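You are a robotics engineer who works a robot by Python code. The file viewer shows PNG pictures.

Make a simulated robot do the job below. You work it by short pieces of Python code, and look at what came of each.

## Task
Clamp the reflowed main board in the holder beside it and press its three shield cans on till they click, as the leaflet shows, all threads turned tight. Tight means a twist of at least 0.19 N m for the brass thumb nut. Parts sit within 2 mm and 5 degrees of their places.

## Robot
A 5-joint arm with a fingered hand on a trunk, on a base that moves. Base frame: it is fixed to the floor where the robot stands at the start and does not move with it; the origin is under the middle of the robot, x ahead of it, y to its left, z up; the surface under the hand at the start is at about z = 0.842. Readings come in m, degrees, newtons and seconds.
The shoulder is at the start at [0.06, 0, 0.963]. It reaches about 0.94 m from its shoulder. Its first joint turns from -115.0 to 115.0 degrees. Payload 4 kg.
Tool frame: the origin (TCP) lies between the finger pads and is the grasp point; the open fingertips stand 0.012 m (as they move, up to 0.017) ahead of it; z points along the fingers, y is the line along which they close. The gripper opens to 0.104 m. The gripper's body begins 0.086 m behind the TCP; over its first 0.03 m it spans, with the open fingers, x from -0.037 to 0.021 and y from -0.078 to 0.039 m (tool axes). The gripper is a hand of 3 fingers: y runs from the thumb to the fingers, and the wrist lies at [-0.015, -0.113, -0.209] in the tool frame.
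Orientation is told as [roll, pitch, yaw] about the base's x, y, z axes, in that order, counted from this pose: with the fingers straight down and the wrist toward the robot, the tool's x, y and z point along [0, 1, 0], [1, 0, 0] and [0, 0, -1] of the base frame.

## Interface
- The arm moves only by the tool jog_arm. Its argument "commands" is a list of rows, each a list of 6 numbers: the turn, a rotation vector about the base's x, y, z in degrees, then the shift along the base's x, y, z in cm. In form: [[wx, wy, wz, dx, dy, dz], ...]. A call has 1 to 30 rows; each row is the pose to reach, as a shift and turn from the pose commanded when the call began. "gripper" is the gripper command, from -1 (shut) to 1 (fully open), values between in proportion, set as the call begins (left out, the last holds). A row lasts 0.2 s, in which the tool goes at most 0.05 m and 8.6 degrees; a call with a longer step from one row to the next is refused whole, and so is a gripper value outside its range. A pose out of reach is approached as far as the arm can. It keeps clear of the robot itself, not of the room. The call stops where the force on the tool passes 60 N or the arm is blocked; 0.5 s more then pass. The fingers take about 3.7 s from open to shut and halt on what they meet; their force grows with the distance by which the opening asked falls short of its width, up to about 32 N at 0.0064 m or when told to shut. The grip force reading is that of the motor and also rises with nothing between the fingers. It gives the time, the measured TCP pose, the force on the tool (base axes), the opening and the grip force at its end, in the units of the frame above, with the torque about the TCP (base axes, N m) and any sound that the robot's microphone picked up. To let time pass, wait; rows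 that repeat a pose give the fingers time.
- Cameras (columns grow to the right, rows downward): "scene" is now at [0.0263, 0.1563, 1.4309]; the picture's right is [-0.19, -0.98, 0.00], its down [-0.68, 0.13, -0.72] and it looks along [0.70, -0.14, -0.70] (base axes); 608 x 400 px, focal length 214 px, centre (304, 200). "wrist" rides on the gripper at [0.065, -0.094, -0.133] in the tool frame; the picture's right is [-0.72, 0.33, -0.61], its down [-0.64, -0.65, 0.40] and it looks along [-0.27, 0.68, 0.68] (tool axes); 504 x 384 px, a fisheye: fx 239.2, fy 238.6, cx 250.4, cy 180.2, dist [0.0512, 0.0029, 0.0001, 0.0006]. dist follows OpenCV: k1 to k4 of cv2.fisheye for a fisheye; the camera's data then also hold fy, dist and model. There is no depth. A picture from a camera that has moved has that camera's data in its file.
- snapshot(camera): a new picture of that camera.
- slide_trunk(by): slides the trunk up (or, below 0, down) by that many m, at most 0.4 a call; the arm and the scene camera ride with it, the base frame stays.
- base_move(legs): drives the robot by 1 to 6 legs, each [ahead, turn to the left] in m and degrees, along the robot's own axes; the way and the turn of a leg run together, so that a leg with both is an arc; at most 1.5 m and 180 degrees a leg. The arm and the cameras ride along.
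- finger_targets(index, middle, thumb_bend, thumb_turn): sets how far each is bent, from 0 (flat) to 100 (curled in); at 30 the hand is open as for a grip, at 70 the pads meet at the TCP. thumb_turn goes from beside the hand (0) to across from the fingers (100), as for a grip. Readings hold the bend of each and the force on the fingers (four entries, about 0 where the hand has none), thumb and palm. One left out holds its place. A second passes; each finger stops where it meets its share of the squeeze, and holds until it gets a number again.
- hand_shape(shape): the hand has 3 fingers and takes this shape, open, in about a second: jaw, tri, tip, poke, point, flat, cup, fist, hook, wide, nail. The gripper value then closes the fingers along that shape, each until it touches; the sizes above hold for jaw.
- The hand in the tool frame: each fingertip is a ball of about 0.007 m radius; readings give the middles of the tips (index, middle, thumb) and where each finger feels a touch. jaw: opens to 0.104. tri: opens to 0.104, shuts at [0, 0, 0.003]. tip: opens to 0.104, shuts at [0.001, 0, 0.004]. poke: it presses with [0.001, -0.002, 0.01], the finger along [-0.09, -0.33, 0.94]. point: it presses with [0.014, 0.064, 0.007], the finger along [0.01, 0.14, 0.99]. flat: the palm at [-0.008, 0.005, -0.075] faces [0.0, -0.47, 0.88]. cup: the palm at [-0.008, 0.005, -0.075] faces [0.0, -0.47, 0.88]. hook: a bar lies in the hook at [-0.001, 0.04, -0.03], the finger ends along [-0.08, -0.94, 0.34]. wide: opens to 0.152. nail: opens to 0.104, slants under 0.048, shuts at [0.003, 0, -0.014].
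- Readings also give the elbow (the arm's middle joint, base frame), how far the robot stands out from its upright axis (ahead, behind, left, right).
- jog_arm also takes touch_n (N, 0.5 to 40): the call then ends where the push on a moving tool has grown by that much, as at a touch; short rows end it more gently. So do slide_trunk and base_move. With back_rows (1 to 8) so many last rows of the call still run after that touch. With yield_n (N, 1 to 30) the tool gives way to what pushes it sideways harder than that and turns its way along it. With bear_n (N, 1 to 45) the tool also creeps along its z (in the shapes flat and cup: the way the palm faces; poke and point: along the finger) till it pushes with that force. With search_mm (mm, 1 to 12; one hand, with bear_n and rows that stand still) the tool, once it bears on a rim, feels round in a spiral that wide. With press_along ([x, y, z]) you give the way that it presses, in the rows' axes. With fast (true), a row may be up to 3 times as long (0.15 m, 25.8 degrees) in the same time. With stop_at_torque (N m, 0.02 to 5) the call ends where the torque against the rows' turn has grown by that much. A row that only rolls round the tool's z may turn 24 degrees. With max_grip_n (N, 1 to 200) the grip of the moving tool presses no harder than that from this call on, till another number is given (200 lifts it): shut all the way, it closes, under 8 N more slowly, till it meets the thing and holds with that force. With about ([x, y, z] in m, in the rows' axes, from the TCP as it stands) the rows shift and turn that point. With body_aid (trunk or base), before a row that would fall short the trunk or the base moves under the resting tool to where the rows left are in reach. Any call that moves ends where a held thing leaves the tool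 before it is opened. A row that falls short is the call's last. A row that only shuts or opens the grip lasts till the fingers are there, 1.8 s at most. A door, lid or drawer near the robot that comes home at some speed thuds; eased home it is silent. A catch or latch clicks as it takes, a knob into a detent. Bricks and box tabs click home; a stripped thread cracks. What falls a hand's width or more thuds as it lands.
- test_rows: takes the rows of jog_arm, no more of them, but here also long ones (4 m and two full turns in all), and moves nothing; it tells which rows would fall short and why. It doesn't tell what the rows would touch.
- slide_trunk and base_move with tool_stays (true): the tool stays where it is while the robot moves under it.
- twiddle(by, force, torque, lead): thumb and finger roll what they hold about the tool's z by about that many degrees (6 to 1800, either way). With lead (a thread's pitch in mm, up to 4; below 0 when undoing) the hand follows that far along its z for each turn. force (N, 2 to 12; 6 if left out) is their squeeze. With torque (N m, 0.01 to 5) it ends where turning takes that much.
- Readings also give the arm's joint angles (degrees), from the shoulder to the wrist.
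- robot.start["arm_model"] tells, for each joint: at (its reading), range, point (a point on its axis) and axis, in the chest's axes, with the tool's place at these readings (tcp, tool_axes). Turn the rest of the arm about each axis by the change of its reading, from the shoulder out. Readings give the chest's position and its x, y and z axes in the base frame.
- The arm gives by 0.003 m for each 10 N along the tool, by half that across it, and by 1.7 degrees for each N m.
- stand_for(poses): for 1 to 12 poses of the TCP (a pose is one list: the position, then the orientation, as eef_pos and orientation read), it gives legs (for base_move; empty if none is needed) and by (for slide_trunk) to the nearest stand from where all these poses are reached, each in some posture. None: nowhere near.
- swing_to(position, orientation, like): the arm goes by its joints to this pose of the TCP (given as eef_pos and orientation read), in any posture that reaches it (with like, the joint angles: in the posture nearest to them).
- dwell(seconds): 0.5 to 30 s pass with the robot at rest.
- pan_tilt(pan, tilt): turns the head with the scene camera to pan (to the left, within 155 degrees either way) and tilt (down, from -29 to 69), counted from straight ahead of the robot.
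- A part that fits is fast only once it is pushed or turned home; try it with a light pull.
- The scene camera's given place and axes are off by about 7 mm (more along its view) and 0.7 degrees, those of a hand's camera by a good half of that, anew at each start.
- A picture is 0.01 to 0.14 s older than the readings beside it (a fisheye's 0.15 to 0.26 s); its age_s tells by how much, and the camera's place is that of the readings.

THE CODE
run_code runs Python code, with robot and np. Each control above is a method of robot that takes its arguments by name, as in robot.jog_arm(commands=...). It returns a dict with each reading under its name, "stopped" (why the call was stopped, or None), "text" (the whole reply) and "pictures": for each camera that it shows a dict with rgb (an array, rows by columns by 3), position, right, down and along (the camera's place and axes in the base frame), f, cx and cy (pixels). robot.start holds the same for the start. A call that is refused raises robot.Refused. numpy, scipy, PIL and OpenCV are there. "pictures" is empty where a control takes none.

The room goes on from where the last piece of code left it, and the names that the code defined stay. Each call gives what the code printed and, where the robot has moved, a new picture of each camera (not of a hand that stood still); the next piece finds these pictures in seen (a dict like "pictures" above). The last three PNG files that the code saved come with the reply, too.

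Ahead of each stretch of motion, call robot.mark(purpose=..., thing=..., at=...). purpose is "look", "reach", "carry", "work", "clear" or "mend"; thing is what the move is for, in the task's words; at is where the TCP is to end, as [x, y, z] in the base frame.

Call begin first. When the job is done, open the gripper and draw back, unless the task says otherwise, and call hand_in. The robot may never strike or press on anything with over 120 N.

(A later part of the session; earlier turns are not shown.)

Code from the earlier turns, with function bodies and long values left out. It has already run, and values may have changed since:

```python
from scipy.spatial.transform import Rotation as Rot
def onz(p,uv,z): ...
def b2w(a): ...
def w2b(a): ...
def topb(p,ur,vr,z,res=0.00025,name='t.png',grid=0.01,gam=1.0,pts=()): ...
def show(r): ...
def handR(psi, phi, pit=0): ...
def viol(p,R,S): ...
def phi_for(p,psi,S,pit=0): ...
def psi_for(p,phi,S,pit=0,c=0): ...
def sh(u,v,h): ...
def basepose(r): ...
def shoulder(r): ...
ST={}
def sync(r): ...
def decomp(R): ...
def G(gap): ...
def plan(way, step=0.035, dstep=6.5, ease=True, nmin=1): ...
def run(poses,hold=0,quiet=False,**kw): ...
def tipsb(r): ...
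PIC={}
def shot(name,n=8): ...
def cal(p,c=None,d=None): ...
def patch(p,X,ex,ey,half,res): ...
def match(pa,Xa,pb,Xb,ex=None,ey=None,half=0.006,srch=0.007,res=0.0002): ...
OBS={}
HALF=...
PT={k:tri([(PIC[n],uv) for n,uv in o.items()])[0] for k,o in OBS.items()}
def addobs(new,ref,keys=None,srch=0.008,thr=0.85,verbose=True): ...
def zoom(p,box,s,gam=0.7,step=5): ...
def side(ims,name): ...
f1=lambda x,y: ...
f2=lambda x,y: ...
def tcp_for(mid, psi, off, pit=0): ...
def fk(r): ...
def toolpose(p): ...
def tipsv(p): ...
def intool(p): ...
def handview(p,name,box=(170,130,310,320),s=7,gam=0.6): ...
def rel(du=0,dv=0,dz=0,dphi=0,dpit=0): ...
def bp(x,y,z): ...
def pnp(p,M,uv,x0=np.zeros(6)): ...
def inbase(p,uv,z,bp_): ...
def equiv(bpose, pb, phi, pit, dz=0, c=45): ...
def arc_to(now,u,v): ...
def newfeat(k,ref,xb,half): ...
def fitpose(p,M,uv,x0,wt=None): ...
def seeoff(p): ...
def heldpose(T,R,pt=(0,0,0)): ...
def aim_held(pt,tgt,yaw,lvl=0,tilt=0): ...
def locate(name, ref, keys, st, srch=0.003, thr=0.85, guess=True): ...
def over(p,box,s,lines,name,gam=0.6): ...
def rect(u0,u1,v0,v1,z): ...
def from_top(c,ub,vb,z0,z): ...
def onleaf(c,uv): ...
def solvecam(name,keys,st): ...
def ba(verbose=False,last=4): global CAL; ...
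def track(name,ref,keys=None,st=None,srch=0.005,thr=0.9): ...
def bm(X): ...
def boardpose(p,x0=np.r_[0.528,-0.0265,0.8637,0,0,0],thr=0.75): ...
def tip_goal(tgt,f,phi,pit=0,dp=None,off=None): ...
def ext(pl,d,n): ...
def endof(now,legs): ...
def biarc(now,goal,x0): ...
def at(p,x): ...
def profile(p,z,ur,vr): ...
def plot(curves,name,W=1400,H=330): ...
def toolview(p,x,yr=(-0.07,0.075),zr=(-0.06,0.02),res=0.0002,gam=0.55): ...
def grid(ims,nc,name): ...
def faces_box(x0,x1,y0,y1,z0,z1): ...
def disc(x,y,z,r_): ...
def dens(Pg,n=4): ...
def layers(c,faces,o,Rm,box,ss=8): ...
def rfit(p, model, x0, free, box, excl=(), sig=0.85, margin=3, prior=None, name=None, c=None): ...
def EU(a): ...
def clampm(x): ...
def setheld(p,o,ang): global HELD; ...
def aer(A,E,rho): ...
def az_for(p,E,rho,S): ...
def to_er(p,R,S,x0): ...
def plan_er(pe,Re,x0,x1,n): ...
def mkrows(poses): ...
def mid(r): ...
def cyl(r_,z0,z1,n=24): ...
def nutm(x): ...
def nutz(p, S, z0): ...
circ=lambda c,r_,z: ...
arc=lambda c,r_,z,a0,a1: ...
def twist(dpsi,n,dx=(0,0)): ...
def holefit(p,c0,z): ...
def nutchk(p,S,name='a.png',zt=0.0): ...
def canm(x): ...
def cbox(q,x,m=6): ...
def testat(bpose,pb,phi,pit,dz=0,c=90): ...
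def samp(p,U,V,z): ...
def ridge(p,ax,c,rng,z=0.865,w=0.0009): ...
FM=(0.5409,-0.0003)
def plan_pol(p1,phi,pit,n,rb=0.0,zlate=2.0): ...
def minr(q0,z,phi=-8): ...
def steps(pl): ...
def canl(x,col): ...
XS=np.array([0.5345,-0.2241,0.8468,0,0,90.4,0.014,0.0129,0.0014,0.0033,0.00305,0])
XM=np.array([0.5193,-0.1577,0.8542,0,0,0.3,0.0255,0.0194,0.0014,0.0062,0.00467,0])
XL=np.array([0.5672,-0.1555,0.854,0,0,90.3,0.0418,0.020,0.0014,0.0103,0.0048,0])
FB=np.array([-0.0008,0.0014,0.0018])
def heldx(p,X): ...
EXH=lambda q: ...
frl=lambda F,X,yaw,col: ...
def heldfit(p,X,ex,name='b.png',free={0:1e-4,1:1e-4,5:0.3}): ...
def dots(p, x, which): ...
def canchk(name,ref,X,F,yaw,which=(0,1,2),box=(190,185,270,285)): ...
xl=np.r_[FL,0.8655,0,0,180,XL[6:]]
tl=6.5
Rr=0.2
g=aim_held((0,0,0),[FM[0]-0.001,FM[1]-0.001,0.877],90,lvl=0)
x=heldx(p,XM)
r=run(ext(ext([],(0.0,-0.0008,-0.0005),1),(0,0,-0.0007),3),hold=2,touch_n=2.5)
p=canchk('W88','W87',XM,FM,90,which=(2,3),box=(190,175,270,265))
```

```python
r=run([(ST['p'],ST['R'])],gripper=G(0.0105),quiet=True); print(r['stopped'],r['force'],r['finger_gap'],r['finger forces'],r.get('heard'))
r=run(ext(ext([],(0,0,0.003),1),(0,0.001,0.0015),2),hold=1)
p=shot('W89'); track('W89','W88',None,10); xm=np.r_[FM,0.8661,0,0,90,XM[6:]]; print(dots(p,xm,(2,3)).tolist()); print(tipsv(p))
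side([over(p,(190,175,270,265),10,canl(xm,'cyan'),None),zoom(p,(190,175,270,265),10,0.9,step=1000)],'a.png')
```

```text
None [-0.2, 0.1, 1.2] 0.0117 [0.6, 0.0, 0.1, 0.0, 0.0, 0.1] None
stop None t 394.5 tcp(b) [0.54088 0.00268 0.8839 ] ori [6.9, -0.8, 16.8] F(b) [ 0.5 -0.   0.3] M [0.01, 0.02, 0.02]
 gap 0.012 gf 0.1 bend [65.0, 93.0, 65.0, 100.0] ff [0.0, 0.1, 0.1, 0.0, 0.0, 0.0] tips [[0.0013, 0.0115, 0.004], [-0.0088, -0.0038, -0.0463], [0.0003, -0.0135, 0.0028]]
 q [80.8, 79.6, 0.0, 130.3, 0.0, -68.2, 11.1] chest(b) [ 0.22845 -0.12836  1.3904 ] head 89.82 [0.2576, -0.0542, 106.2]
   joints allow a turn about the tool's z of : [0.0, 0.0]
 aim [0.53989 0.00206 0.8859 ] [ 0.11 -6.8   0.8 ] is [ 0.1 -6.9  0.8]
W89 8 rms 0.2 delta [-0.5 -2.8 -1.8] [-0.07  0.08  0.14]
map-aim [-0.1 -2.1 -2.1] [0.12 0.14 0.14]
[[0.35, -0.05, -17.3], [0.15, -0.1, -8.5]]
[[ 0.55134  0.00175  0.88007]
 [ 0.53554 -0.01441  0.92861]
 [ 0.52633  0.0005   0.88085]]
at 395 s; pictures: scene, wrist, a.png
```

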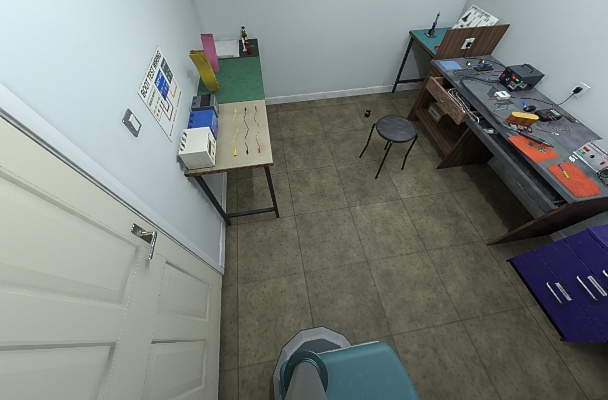

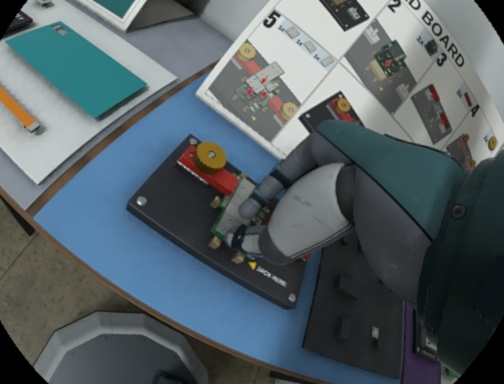

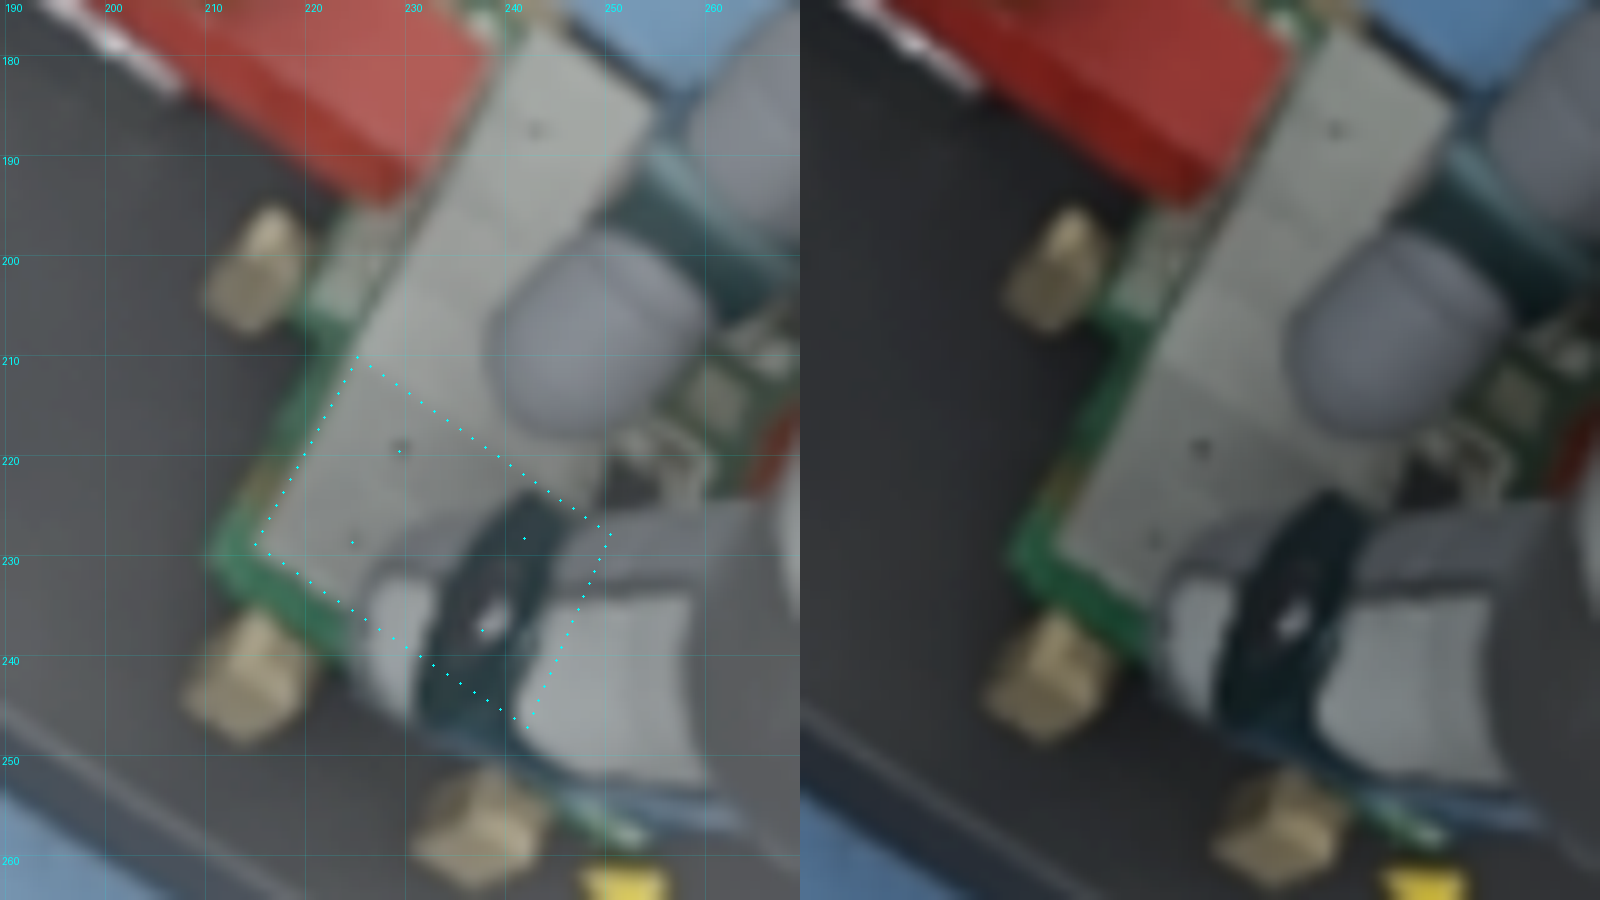

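```python
robot.mark(purpose='work',thing='medium shield can',at=list(map(float,b2w([*FM,0.878]))))
r=run(ext([],(0.0003,0.0013,0),2),hold=1,gripper=-1,quiet=True); print(r['finger_gap'],r['fingertips'],r['finger forces'])
r=run(ext(ext([],(0,0,-0.0017),3),(0,0,-0.0009),12),touch_n=20); print(r['text'])
p=shot('W90'); track('W90','W89',None,10); print(dots(p,xm,(2,3)).tolist())
side([over(p,(190,175,270,265),10,canl(xm,'cyan'),None),zoom(p,(190,175,270,265),10,0.9,step=1000)],'a.png')
```

```text
0.0003 [[0.0017, 0.0025, 0.0041], [-0.0096, -0.0037, -0.0474], [0.0, -0.0064, 0.003]] [0.0, 0.0, 0.0, 0.0, 0.0, 0.0]
(synced)
stop stopped in row 13: the force on the tool changed by as much as was asked; the commanded pose now lies on the row's line, as far along as the tool got t 398.6 tcp(b) [0.5395  0.00467 0.8784 ] ori [6.8, -0.7, 17.3] F(b) [1.1 0.3 1.8] M [-0.02, 0.03, 0.0]
 gap 0.0003 gf 4.6 bend [68.0, 99.0, 70.0, 100.0] ff [0.0, 0.1, 0.0, 0.0, 0.1, 0.0] tips [[0.0015, 0.0033, 0.0046], [-0.0093, -0.0031, -0.0564], [0.0004, -0.0058, 0.0033]]
 q [80.4, 80.5, 0.0, 129.2, 0.0, -67.9, 11.0] chest(b) [ 0.2281  -0.12847  1.3902 ] head 89.82 [0.2576, -0.0542, 106.2]
   joints allow a turn about the tool's z of : [0.0, 0.0]
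   heard : snap
   stopped in row 13 : the force on the tool changed by as much as was asked; the commanded pose now lies on the row's line, as far along as the tool got
 aim [0.54049 0.00466 0.87   ] [ 0.54 -6.8   0.8 ] is [ 0.6 -6.8  0.7]
time_s: 398.6
eef_pos: [0.5154, 0.1595, 0.8784]
orientation: [6.8, -0.7, 17.3]
force: [1.0, 0.6, 1.8]
moment: [-0.02, 0.03, 0.0]
finger_gap: 0.0003
grasp_force: 4.6
shape: tip
bend: [68.0, 99.0, 70.0, 100.0]
finger forces: [0.0, 0.1, 0.0, 0.0, 0.1, 0.0]
fingertips: [[0.0015, 0.0033, 0.0046], [-0.0093, -0.0031, -0.0564], [0.0004, -0.0058, 0.0033]]
joint angles: [80.4, 80.5, 0.0, 129.2, 0.0, -67.9, 11.0]
elbow: [0.5469, 0.1484, 1.4123]
joints allow a turn about the tool's z of: [0.0, 0.0]
trunk travel left (down, up): [-0.904, 0.086]
robot x, y, heading: [0.2576, -0.0542, 106.2]
stands out: [0.286, 0.286, 0.326, 0.411]
chest position: [0.2554, -0.0575, 1.3902]
chest axes: [[-0.2843, 0.9587, 0.0001], [-0.9587, -0.2843, -0.0002], [-0.0002, -0.0002, 1.0]]
head pan, tilt: [79.9, 57.9]
heard: snap
stopped in row 13: the force on the tool changed by as much as was asked; the commanded pose now lies on the row's line, as far along as the tool got
W90 8 rms 0.24 delta [ 0.8 -3.9  0.5] [-0.03  0.1   0.26]
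map-aim [ 1.9 -2.5  0.3] [0.07 0.09 0.16]
[[-1.25, -0.35, -3.4], [-0.95, -0.35, -18.1]]
at 399 s; pictures: scene, wrist, a.png
```

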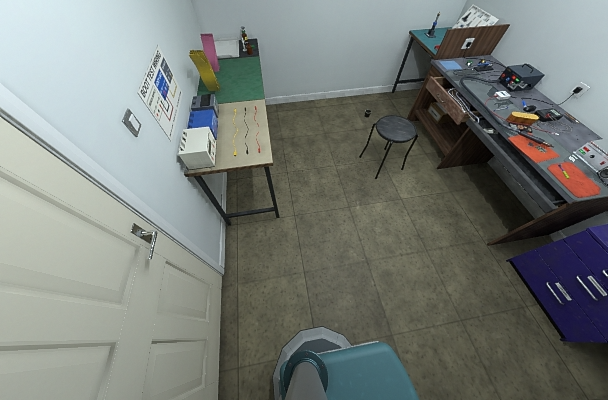

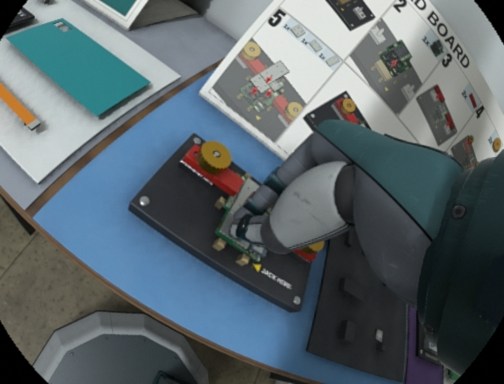

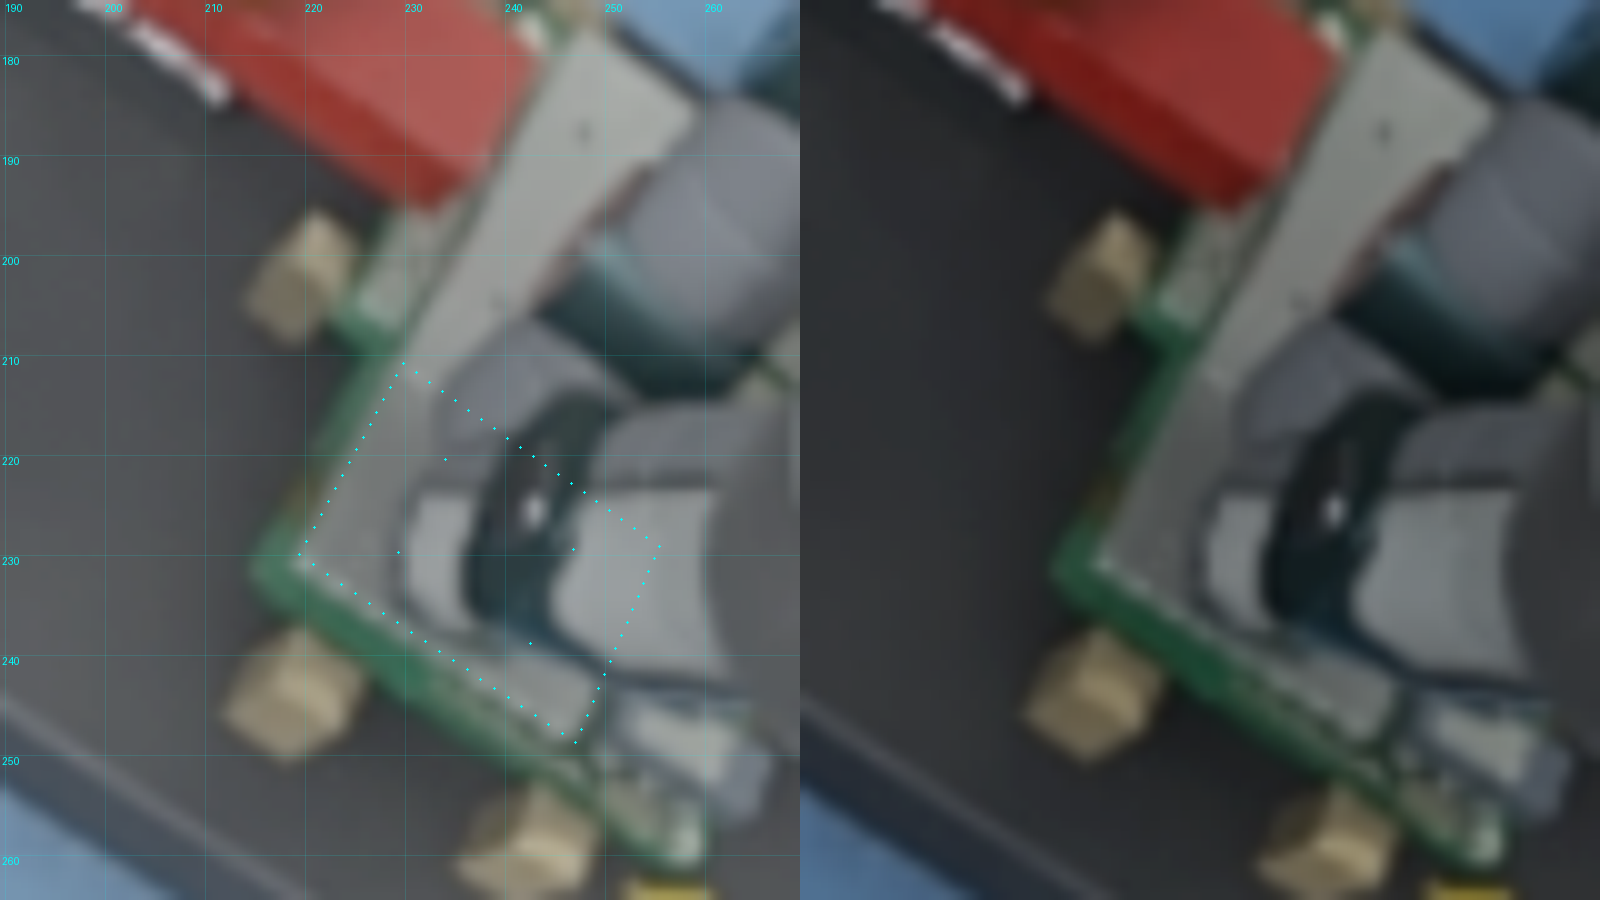

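```python
robot.mark(purpose='clear',thing='medium shield can',at=list(map(float,ST['p']+[0,0,0.03])))
r=run(plan([rel(0,0,0.012),rel(-0.004,-0.014,0.033,0)],step=0.012),gripper=G(0.006),quiet=True); print(r['stopped'],r['finger_gap'],r['fingertips'])
p=shot('W91'); track('W91','W89',None,10)
xm[2]=0.8656; print(dots(p,xm,(0,1,2,3)).tolist()); xl[2]=0.8656; print(dots(p,xl,(0,1,2,3)).tolist())
side([over(p,(175,165,265,270),9,canl(xm,'cyan'),None),zoom(p,(175,165,265,270),9,0.9,step=1000)],'a.png')
side([topb(cal(PIC[n]),(0.505,0.55),(-0.245,-0.205),0.8526,res=0.0001,name=None,gam=0.5,grid=0.005) for n in ('W57','W30','W81')],'b.png')
```

```text
None 0.0066 [[0.0006, 0.0118, 0.004], [-0.0079, -0.0034, -0.047], [0.0, -0.0102, 0.0034]]
W91 8 rms 0.26 delta [-0.1 -1.6 -2.2] [-0.03  0.09  0.3 ]
map-aim [ 1.5 -0.2 -1.5] [0.12 0.08 0.38]
[[0.4, 0.45, -13.2], [0.4, -0.1, -18.2], [1.25, -0.4, -0.4], [-0.0, -0.1, -15.3]]
[[-1.25, 1.25, -0.5], [0.3, 0.7, -5.6], [1.05, 1.25, -0.4], [0.45, 1.05, -0.9]]
at 400 s; pictures: scene, wrist, a.png, b.png
```

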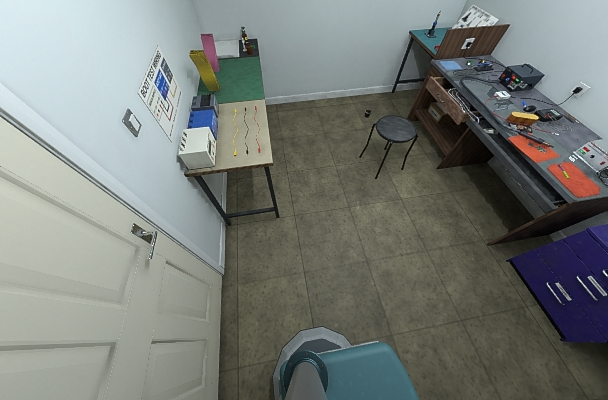

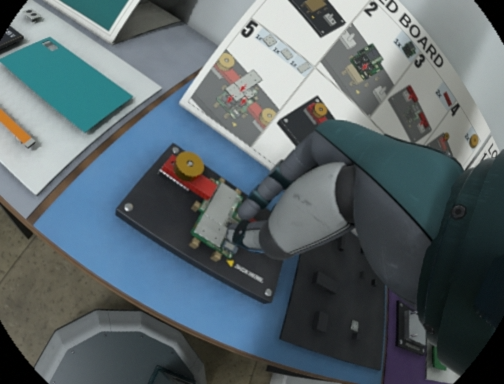

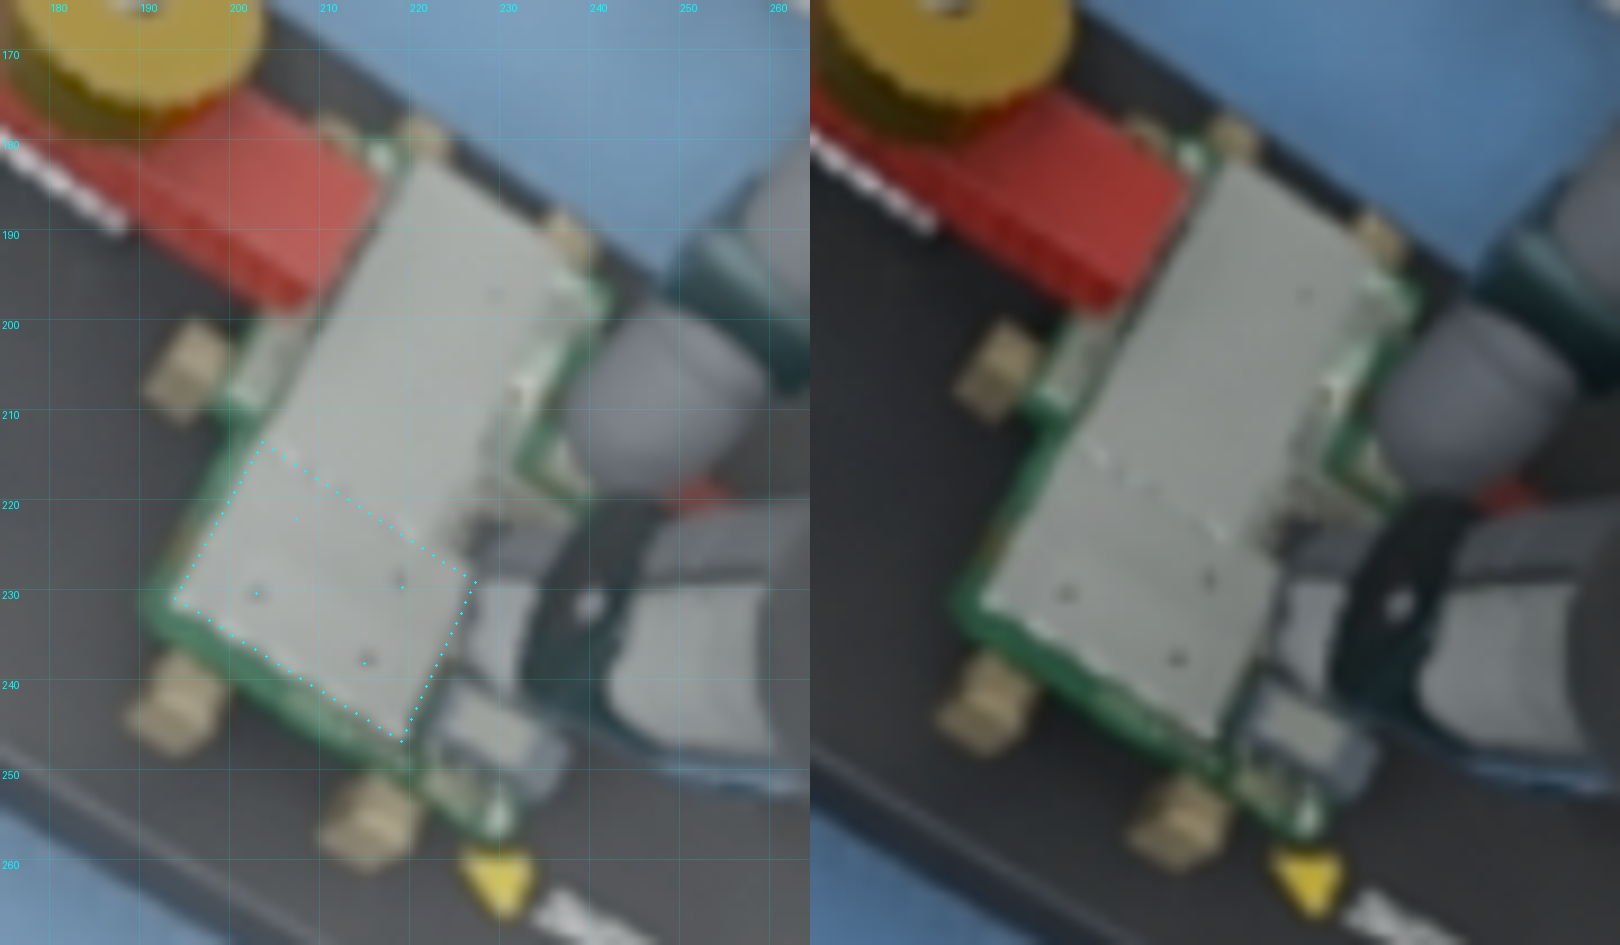

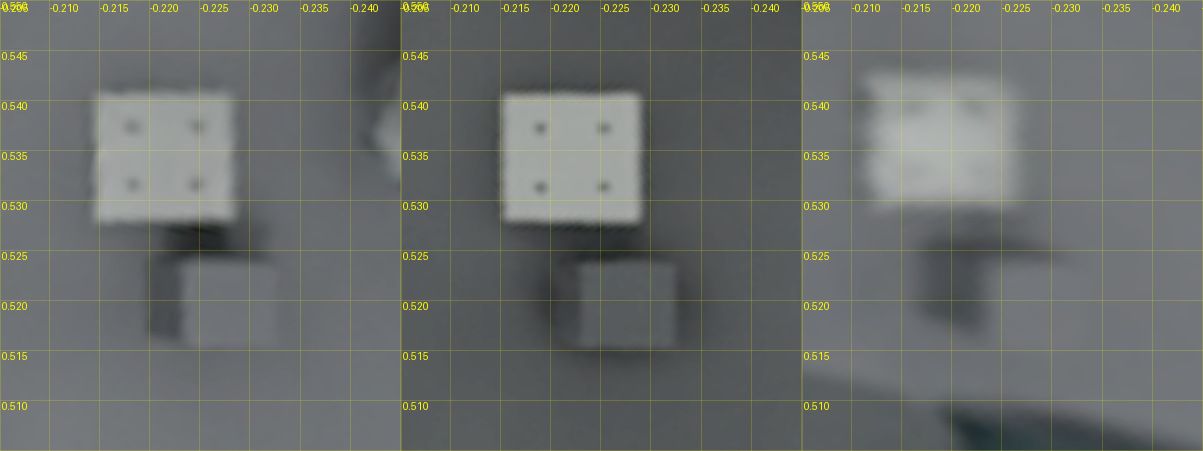

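```python
robot.mark(purpose='reach',thing='small shield can',at=list(map(float,b2w([XS[0],XS[1],0.858]))))
now=basepose(ST['r']); leg=arc_to(now,0.41,0.055); e=endof(now,[leg]); print(leg,e)
f=phi_for(b2w([XS[0]-0.004,XS[1],0.86]),-89.6,sh(*e),0.6); psi,ps=equiv(e,[XS[0]-0.004,XS[1],0.914],f,0.6,0,-85); print(f,w2b(ps[0]))
pl=plan([(*w2b(ps[0]),f,0.6)],step=0.02); t=robot.test_rows(commands=mkrows(pl))['text']; print(t[:30]); assert t.startswith('every')
r=run(pl,quiet=True); assert r['stopped'] is None
r=robot.base_move(legs=[leg]); sync(r); show(r); assert r['stopped'] is None
p=shot('W92'); p['delta']=PIC['W81']['delta'].copy(); track('W92','W81',None,11,srch=0.009,thr=0.85); print(tipsv(p),[k for k in OBS if 'W92' in OBS[k]])
over(p,(170,170,300,300),7,canl(XS,'yellow'),'a.png')
```

```text
[0.28598583205851724, -89.08852359405535] [0.41    0.055   0.74005]
-5.890715486211983 [ 0.50943 -0.01232  0.914  ]
every row is in reach
fingerti
stop None t 405.0 tcp(b) [ 0.52768 -0.22576  0.913  ] ori [6.0, -0.6, -73.7] F(b) [-0.5 -0.5  1. ] M [0.01, 0.0, 0.01]
 gap 0.0066 gf 0.1 bend [66.0, 93.0, 68.0, 100.0] ff [0.1, 0.1, 0.1, 0.1, 0.0, 0.1] tips [[0.0006, 0.0118, 0.004], [-0.0079, -0.0034, -0.047], [0.0, -0.0102, 0.0034]]
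 q [82.6, 77.1, 0.0, 138.1, 0.0, -73.2, 9.7] chest(b) [0.41071 0.05249 1.3909 ] head 0.05 [0.3797, 0.1694, 16.9]
   cut short : leg 1
W92 2 rms 0.02 delta [4.1 1.5 0.1] [-0.   -0.07  0.74]
map-aim [7.3 1.2 1. ] [-0.02 -0.04  0.88]
[[ 0.53614 -0.23635  0.91022]
 [ 0.52219 -0.22073  0.95987]
 [ 0.5353  -0.21435  0.91051]] ['scrFR', 'l7']
at 405 s; pictures: scene, wrist, a.png
```

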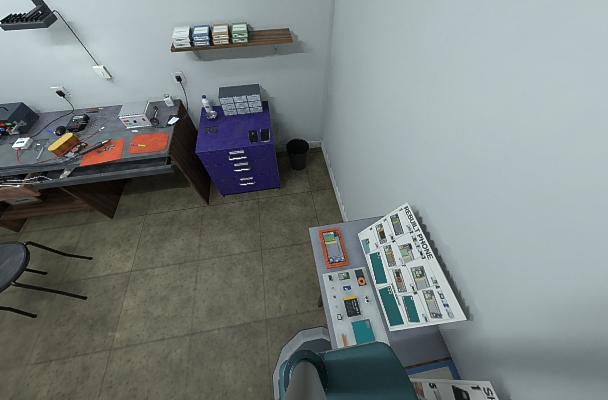

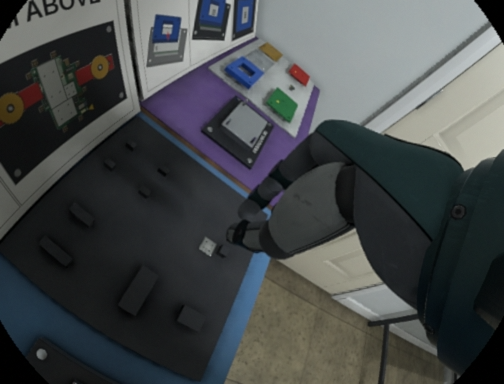

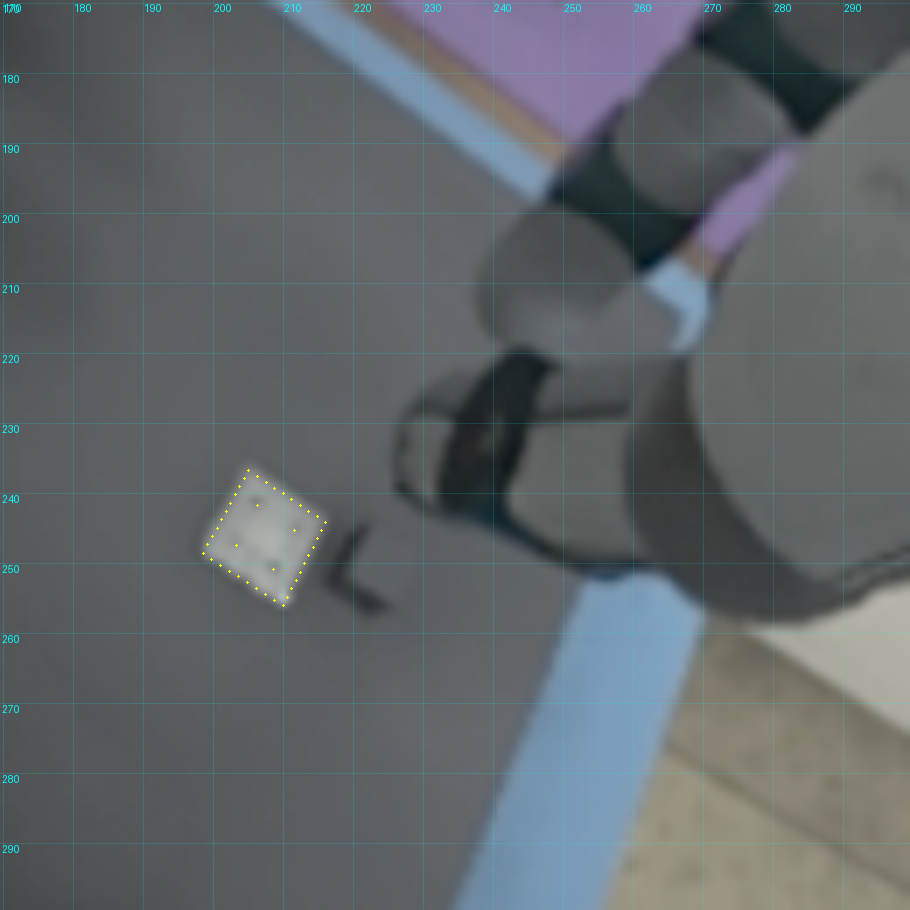

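```python
newfeat('restL','W85',(0.5672,-0.147,0.8526),0.009); newfeat('restS','W81',(0.522,-0.225,0.8526),0.004)
addobs('W92','W68',keys=['l2','l3','l4','l6','l7','l14','matNL'],srch=0.004,thr=0.85); addobs('W92','W56',keys=['small','l4','l6'],srch=0.004,thr=0.85); addobs('W92','W85',keys=['restL'],srch=0.004,thr=0.85)
ks,e=solvecam('W92',list(OBS),11); print(list(zip(ks,e.round(1).tolist()))); seeoff(p)
OFFS=np.array([-0.0004,0.0002,0.011])+FB
g=tcp_for(np.array([XS[0],XS[1],XS[2]+0.010])-w2b(ST['dp']),-89.6-w2b(Rot.from_matrix(ST['dR']).as_rotvec(degrees=True))[2],OFFS,0.6); print(g)
r=run(plan([g],step=0.014),hold=1)
p=shot('W93'); track('W93','W92',None,11); print(tipsv(p),at(p,OFFS)-XS[:3], dots(p,XS,(0,1,2,3)).tolist())
side([over(p,(200,185,280,265),9,canl(XS,'cyan'),None),handview(p,None,box=(200,185,280,265),s=9)],'a.png')
```

```text
l6 0.82 [ 0.1 -0.9  0.3] | l7 0.98 [ 0.2 -0.   0.4] | 
small 0.98 [ 0.2 -0.1  0. ] | l6 0.78 [ 0.1 -1.1  0.3] | 
restL 0.83 [-0.1  0.2  0. ] | 
[('scrFR', [0.0, -0.0]), ('small', [0.0, 0.0]), ('l7', [-0.1, 0.0])]
map-aim [7.3 1.3 1.1] [-0.05 -0.02  0.86]
(np.float64(0.5270622897426902), np.float64(-0.22368671036886564), np.float64(0.8685420746578301), -5.97944513733056, 0.6)
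stop None t 406.5 tcp(b) [ 0.52772 -0.22493  0.8688 ] ori [6.0, -0.6, -73.7] F(b) [-0.9  0.7 -0.7] M [0.03, 0.01, 0.02]
 gap 0.0066 gf 0.1 bend [66.0, 93.0, 68.0, 100.0] ff [0.0, 0.0, 0.1, 0.0, 0.0, 0.0] tips [[0.0006, 0.0118, 0.004], [-0.0079, -0.0034, -0.047], [0.0, -0.0102, 0.0034]]
 q [82.6, 85.1, 0.0, 131.0, 0.0, -74.1, 9.7] chest(b) [0.41061 0.05252 1.3909 ] head 0.06 [0.3796, 0.1694, 16.9]
   joints allow a turn about the tool's z of : [0.0, 0.0]
 aim [ 0.52706 -0.22369  0.86854] [-90.46  -5.98   0.6 ] is [-90.4  -6.    0.6]
W93 1 rms 0.0 delta [ 2.4 -2.6  0.2] [-0.02 -0.03  0.08]
map-aim [ 4.9 -2.5 -0.6] [-0.01 -0.02  0.3 ]
[[ 0.53296 -0.23804  0.86417]
 [ 0.51922 -0.22227  0.91384]
 [ 0.53236 -0.21603  0.86447]] [-0.00238 -0.00383  0.00832] [[0.4, -0.25, -10.0], [1.25, -0.85, -4.4], [1.25, 0.7, -2.9], [0.25, 1.25, -4.1]]
at 407 s; pictures: scene, wrist, a.png
```

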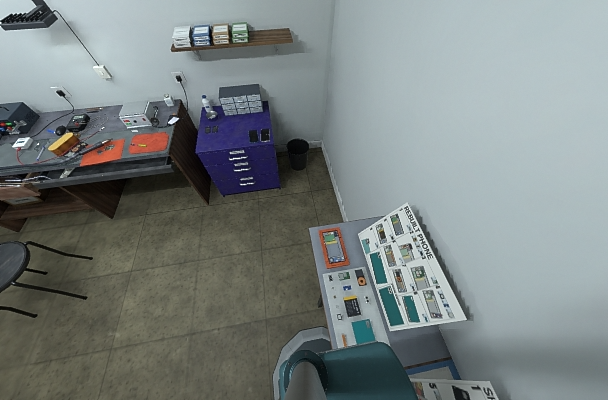

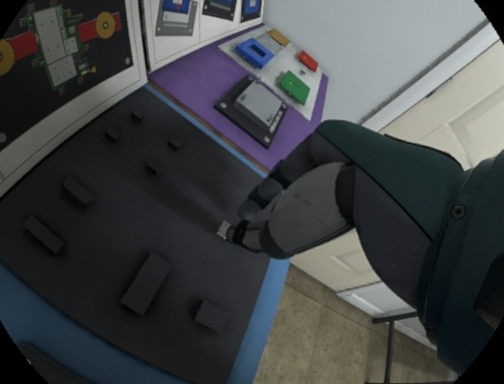

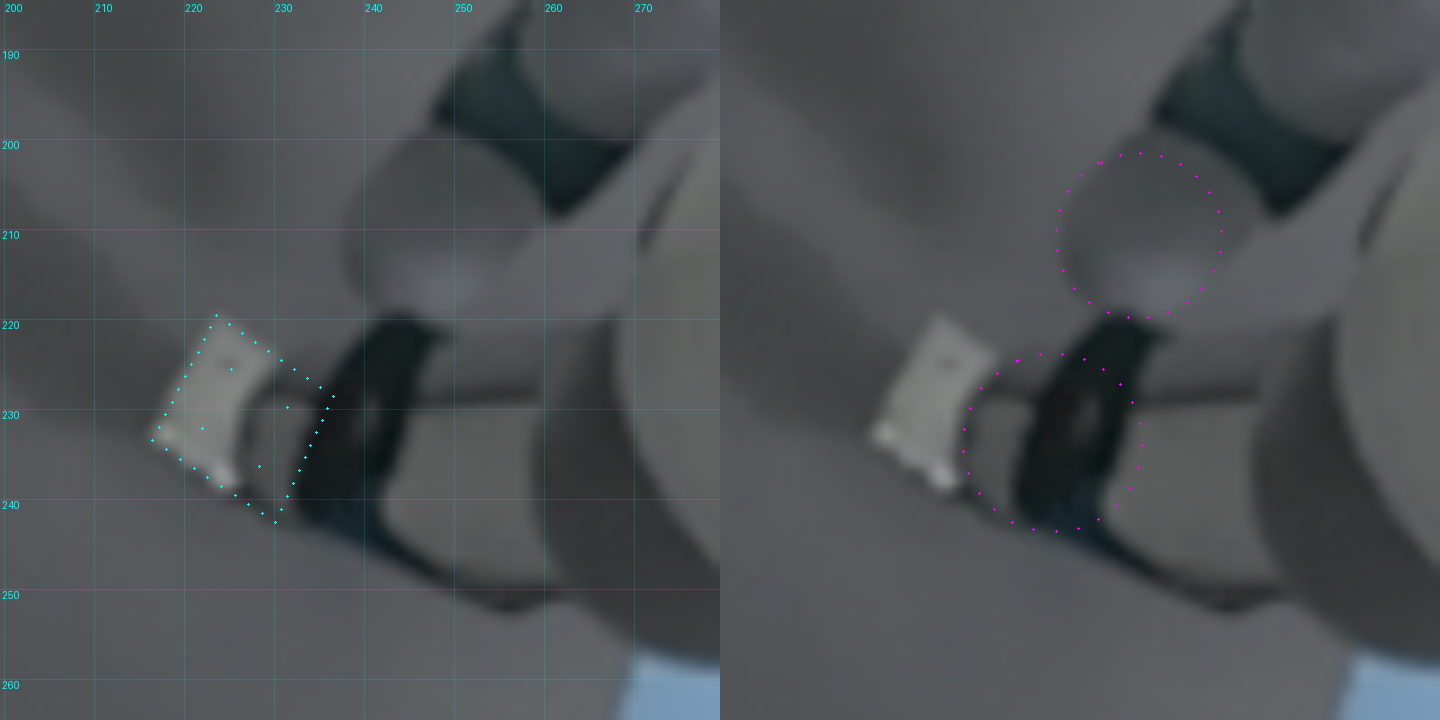

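```python
c68=cal(PIC['W68'])
for i,uv in enumerate([(105,88),(168,61),(140,95),(139,62),(108,141),(82,55),(212,45)]):
    k='l4%d'%i; OBS[k]={'W68':np.array(uv,float)}; PT[k]=onleaf(c68,uv)
OBS.pop('l46'); 
for k,uv in {'rA':(135,206),'rB':(158,177)}.items():
    PT[k]=onz(c68,uv,0.852); OBS[k]={'W68':np.array(uv,float)}; HALF[k]=0.008
newfeat('restL','W85',(0.5672,-0.141,0.8526),0.010); newfeat('restL2','W85',(0.5672,-0.170,0.8526),0.010)
for n in ('W92','W93'):
    addobs(n,'W68',keys=[k for k in OBS if k.startswith(('l4','rA','rB','l7'))],srch=0.006,thr=0.85); addobs(n,'W85',keys=['restL','restL2'],srch=0.005,thr=0.8)
    ks,e=solvecam(n,list(OBS),11); print(list(zip(ks,e.round(1).tolist())), w2b(PIC[n]['delta'][:3])*1e3)
seeoff(p); print(tipsv(p),at(p,OFFS)-XS[:3], dots(p,XS,(0,)).tolist())
side([over(p,(200,185,280,265),9,canl(XS,'cyan'),None),topb(cal(p),(0.49,0.65),(-0.26,-0.12),0.8526,res=0.0002,name=None,gam=0.5,pts=[XL,XM])],'a.png')
```

```text
l7 0.98 [0.2 0.  0.4] | l40 0 [0. 0. 0.] | l41 0 [0. 0. 0.] | l42 0.08 [-2.  -1.9 -3.5] | l43 0 [0. 0. 0.] | l44 0 [0. 0. 0.] | rA 0.93 [-2.4 -0.1  0. ] | rB 0.88 [-0.2 -0.2  0. ] | 
restL 0.9 [-0.2  0.1  0. ] | restL2 0.68 [-0.1  1.   0. ] | 
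[('scrFR', [0.3, 0.0]), ('small', [0.2, 0.2]), ('l7', [0.2, 0.1]), ('restL', [0.0, -0.1]), ('rA', [-2.1, -1.8]), ('rB', [-0.2, 0.1])] [4.51725 1.41235 0.24193]
l40 0.29 [ 0.5 -5.4  0.8] | l41 0 [0. 0. 0.] | l42 0 [0. 0. 0.] | l43 0 [0. 0. 0.] | l44 0 [0. 0. 0.] | rA 0 [0. 0. 0.] | rB 0.85 [-3.5 -1.5  0. ] | 
restL 0.89 [-0.9 -2.4  0. ] | restL2 0.67 [-0.9 -0.2  0. ] | 
[('small', [0.0, -0.0]), ('restL', [-0.0, 0.0])] [3.78871 0.39032 4.88661]
map-aim [6.2 0.3 4.2] [-0.08  0.01  0.29]
[[ 0.53424 -0.23523  0.869  ]
 [ 0.52053 -0.2194   0.91866]
 [ 0.53365 -0.21323  0.86928]] [-0.0011  -0.00104  0.01315] [[0.4, -0.45, -9.8]]
at 407 s; pictures: a.png
```

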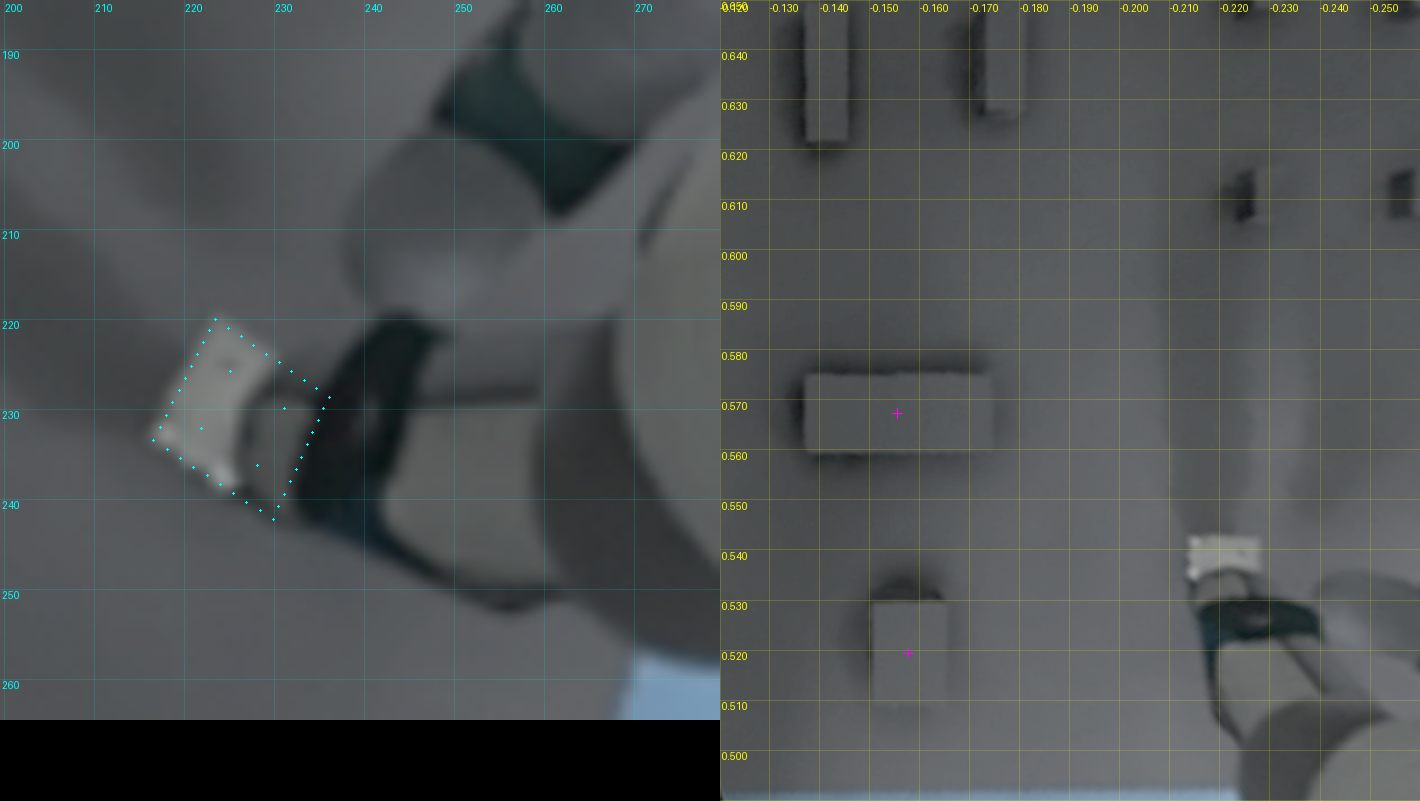

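```python
for i in range(6): PT['l4%d'%i]=b2w(onleaf(c68,OBS['l4%d'%i]['W68']))
OBS.pop('rA'); OBS.pop('rB'); OBS['small'].pop('W93')
for n in ('W92','W93'):
    addobs(n,'W68',keys=[k for k in OBS if k.startswith(('l4','l7'))],srch=0.008,thr=0.85)
    ks,e=solvecam(n,list(OBS),11); print(list(zip(ks,e.round(1).tolist())), w2b(PIC[n]['delta'][:3])*1e3)
seeoff(p); print(tipsv(p),at(p,OFFS)-XS[:3], dots(p,XS,(0,)).tolist())
side([over(p,(200,185,280,265),9,canl(XS,'cyan'),None),over(PIC['W92'],(170,200,250,280),9,canl(XS,'cyan'),None)],'a.png')
```

```text
l7 0.98 [0.3 0.1 0.6] | l40 0.81 [ 0.2 -0.9  0.3] | l41 0.98 [ 0.5 -0.   0.8] | l42 0.98 [0.4 0.1 0.7] | l43 0.98 [ 0.5 -0.1  0.9] | l44 1.0 [ 0.3 -0.1  0.5] | 
[('scrFR', [0.0, 0.1]), ('small', [0.2, -0.1]), ('l7', [-0.3, -0.4]), ('restL', [-0.1, -0.2]), ('l41', [0.1, 0.0]), ('l42', [0.2, -0.0]), ('l43', [-0.0, 0.3]), ('l44', [-0.2, 0.2])] [ 5.00644  0.86856 -0.14751]
l41 0.97 [ 0.4 -0.1  0.8] | l42 0.99 [ 0.3 -0.1  0.6] | l43 0.98 [ 0.4 -0.2  0.7] | 
[('restL', [0.0, -0.0]), ('l41', [0.1, 0.1]), ('l42', [-0.0, -0.2]), ('l43', [-0.1, 0.1])] [3.58303 0.29163 3.8941 ]
map-aim [6.1 0.2 3.2] [-0.06 -0.04  0.3 ]
[[ 0.53417 -0.2353   0.86794]
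 [ 0.52042 -0.21949  0.91759]
 [ 0.53358 -0.2133   0.86822]] [-0.00116 -0.00111  0.01209] [[0.6, 0.1, -9.6]]
at 407 s; pictures: a.png
```

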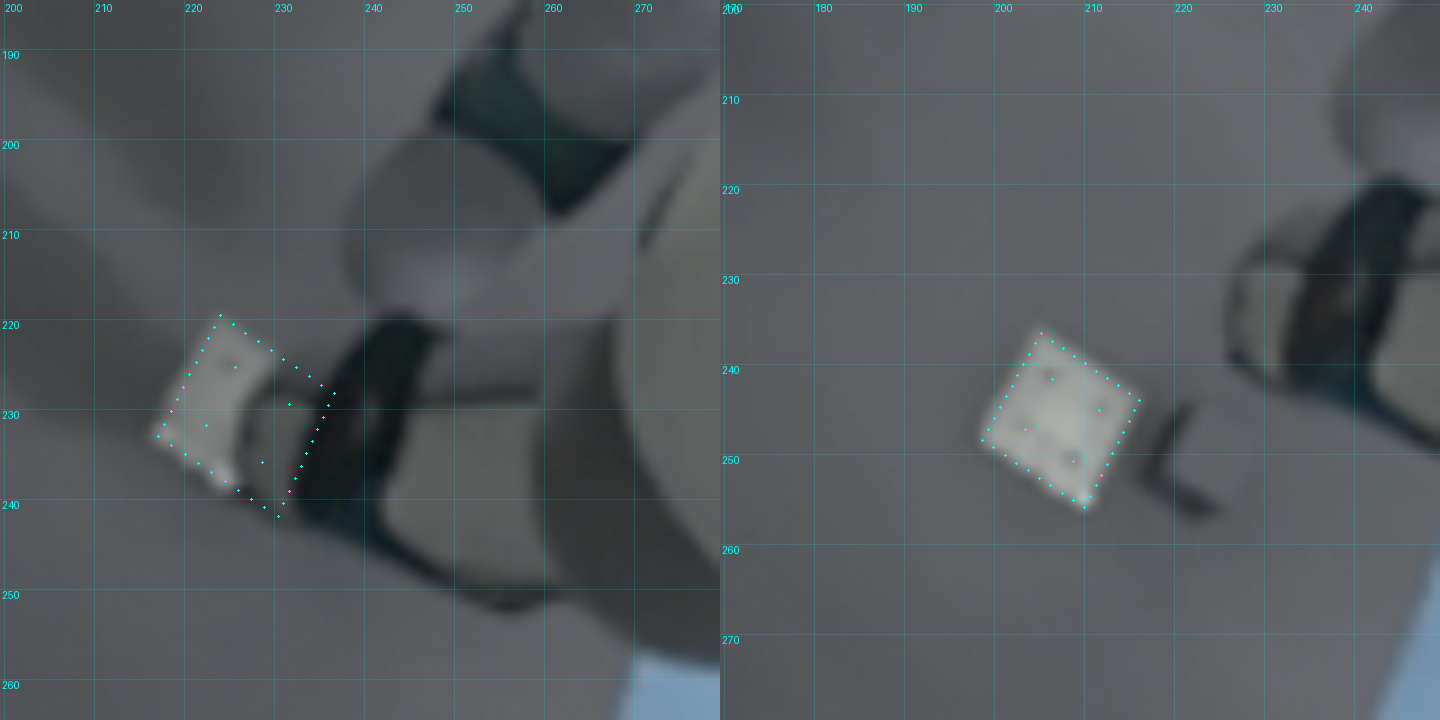

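```python
pl=ext(ext([],(0.001,0.0005,-0.003),2),(0,0,-0.0015),5)
r=run(pl,hold=2,touch_n=2.5); print(r.get('touch'))
OBS.pop('small',None)
p=shot('W94'); track('W94','W93',None,11); print(tipsv(p),at(p,OFFS)-XS[:3], dots(p,XS,(0,1)).tolist())
side([over(p,(200,185,280,265),9,canl(XS,'cyan'),None),handview(p,None,box=(200,185,280,265),s=9)],'a.png')
```

```text
(synced)
stop stopped in row 7: the force on the tool changed by as much as was asked; the commanded pose now lies on the row's line, as far along as the tool got t 408.4 tcp(b) [ 0.52971 -0.22386  0.8587 ] ori [5.9, -0.6, -73.3] F(b) [0.3 0.4 1.2] M [0.01, 0.01, 0.0]
 gap 0.0064 gf 0.1 bend [67.0, 93.0, 67.0, 100.0] ff [0.0, 0.0, 0.1, 0.1, 0.5, 0.0] tips [[0.0007, 0.0105, 0.004], [-0.0094, -0.004, -0.0474], [0.0, -0.0102, 0.0034]]
 q [82.3, 86.8, 0.0, 129.3, 0.0, -74.1, 9.7] chest(b) [0.41057 0.05274 1.3909 ] head 0.07 [0.3796, 0.1694, 16.9]
   touch : [None, None, [-0.0034, -0.0128, 0.0131]]
   joints allow a turn about the tool's z of : [0.0, 0.0]
   stopped in row 7 : the force on the tool changed by as much as was asked; the commanded pose now lies on the row's line, as far along as the tool got
 aim [ 0.52906 -0.22269  0.85504] [-90.01  -5.98   0.6 ] is [-90.   -5.9   0.6]
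[None, None, [-0.0034, -0.0128, 0.0131]]
W94 2 rms 0.0 delta [3.9 0.2 0.6] [-0.   -0.05  0.15]
map-aim [ 5.2  1.2 -0.3] [-0.09 -0.2   0.17]
[[ 0.53603 -0.2332   0.85463]
 [ 0.52048 -0.21815  0.90449]
 [ 0.53521 -0.2125   0.85491]] [ 0.00055 -0.00031 -0.00122] [[0.45, -0.55, -6.3], [0.7, -0.5, -4.1]]
at 409 s; pictures: scene, wrist, a.png
```

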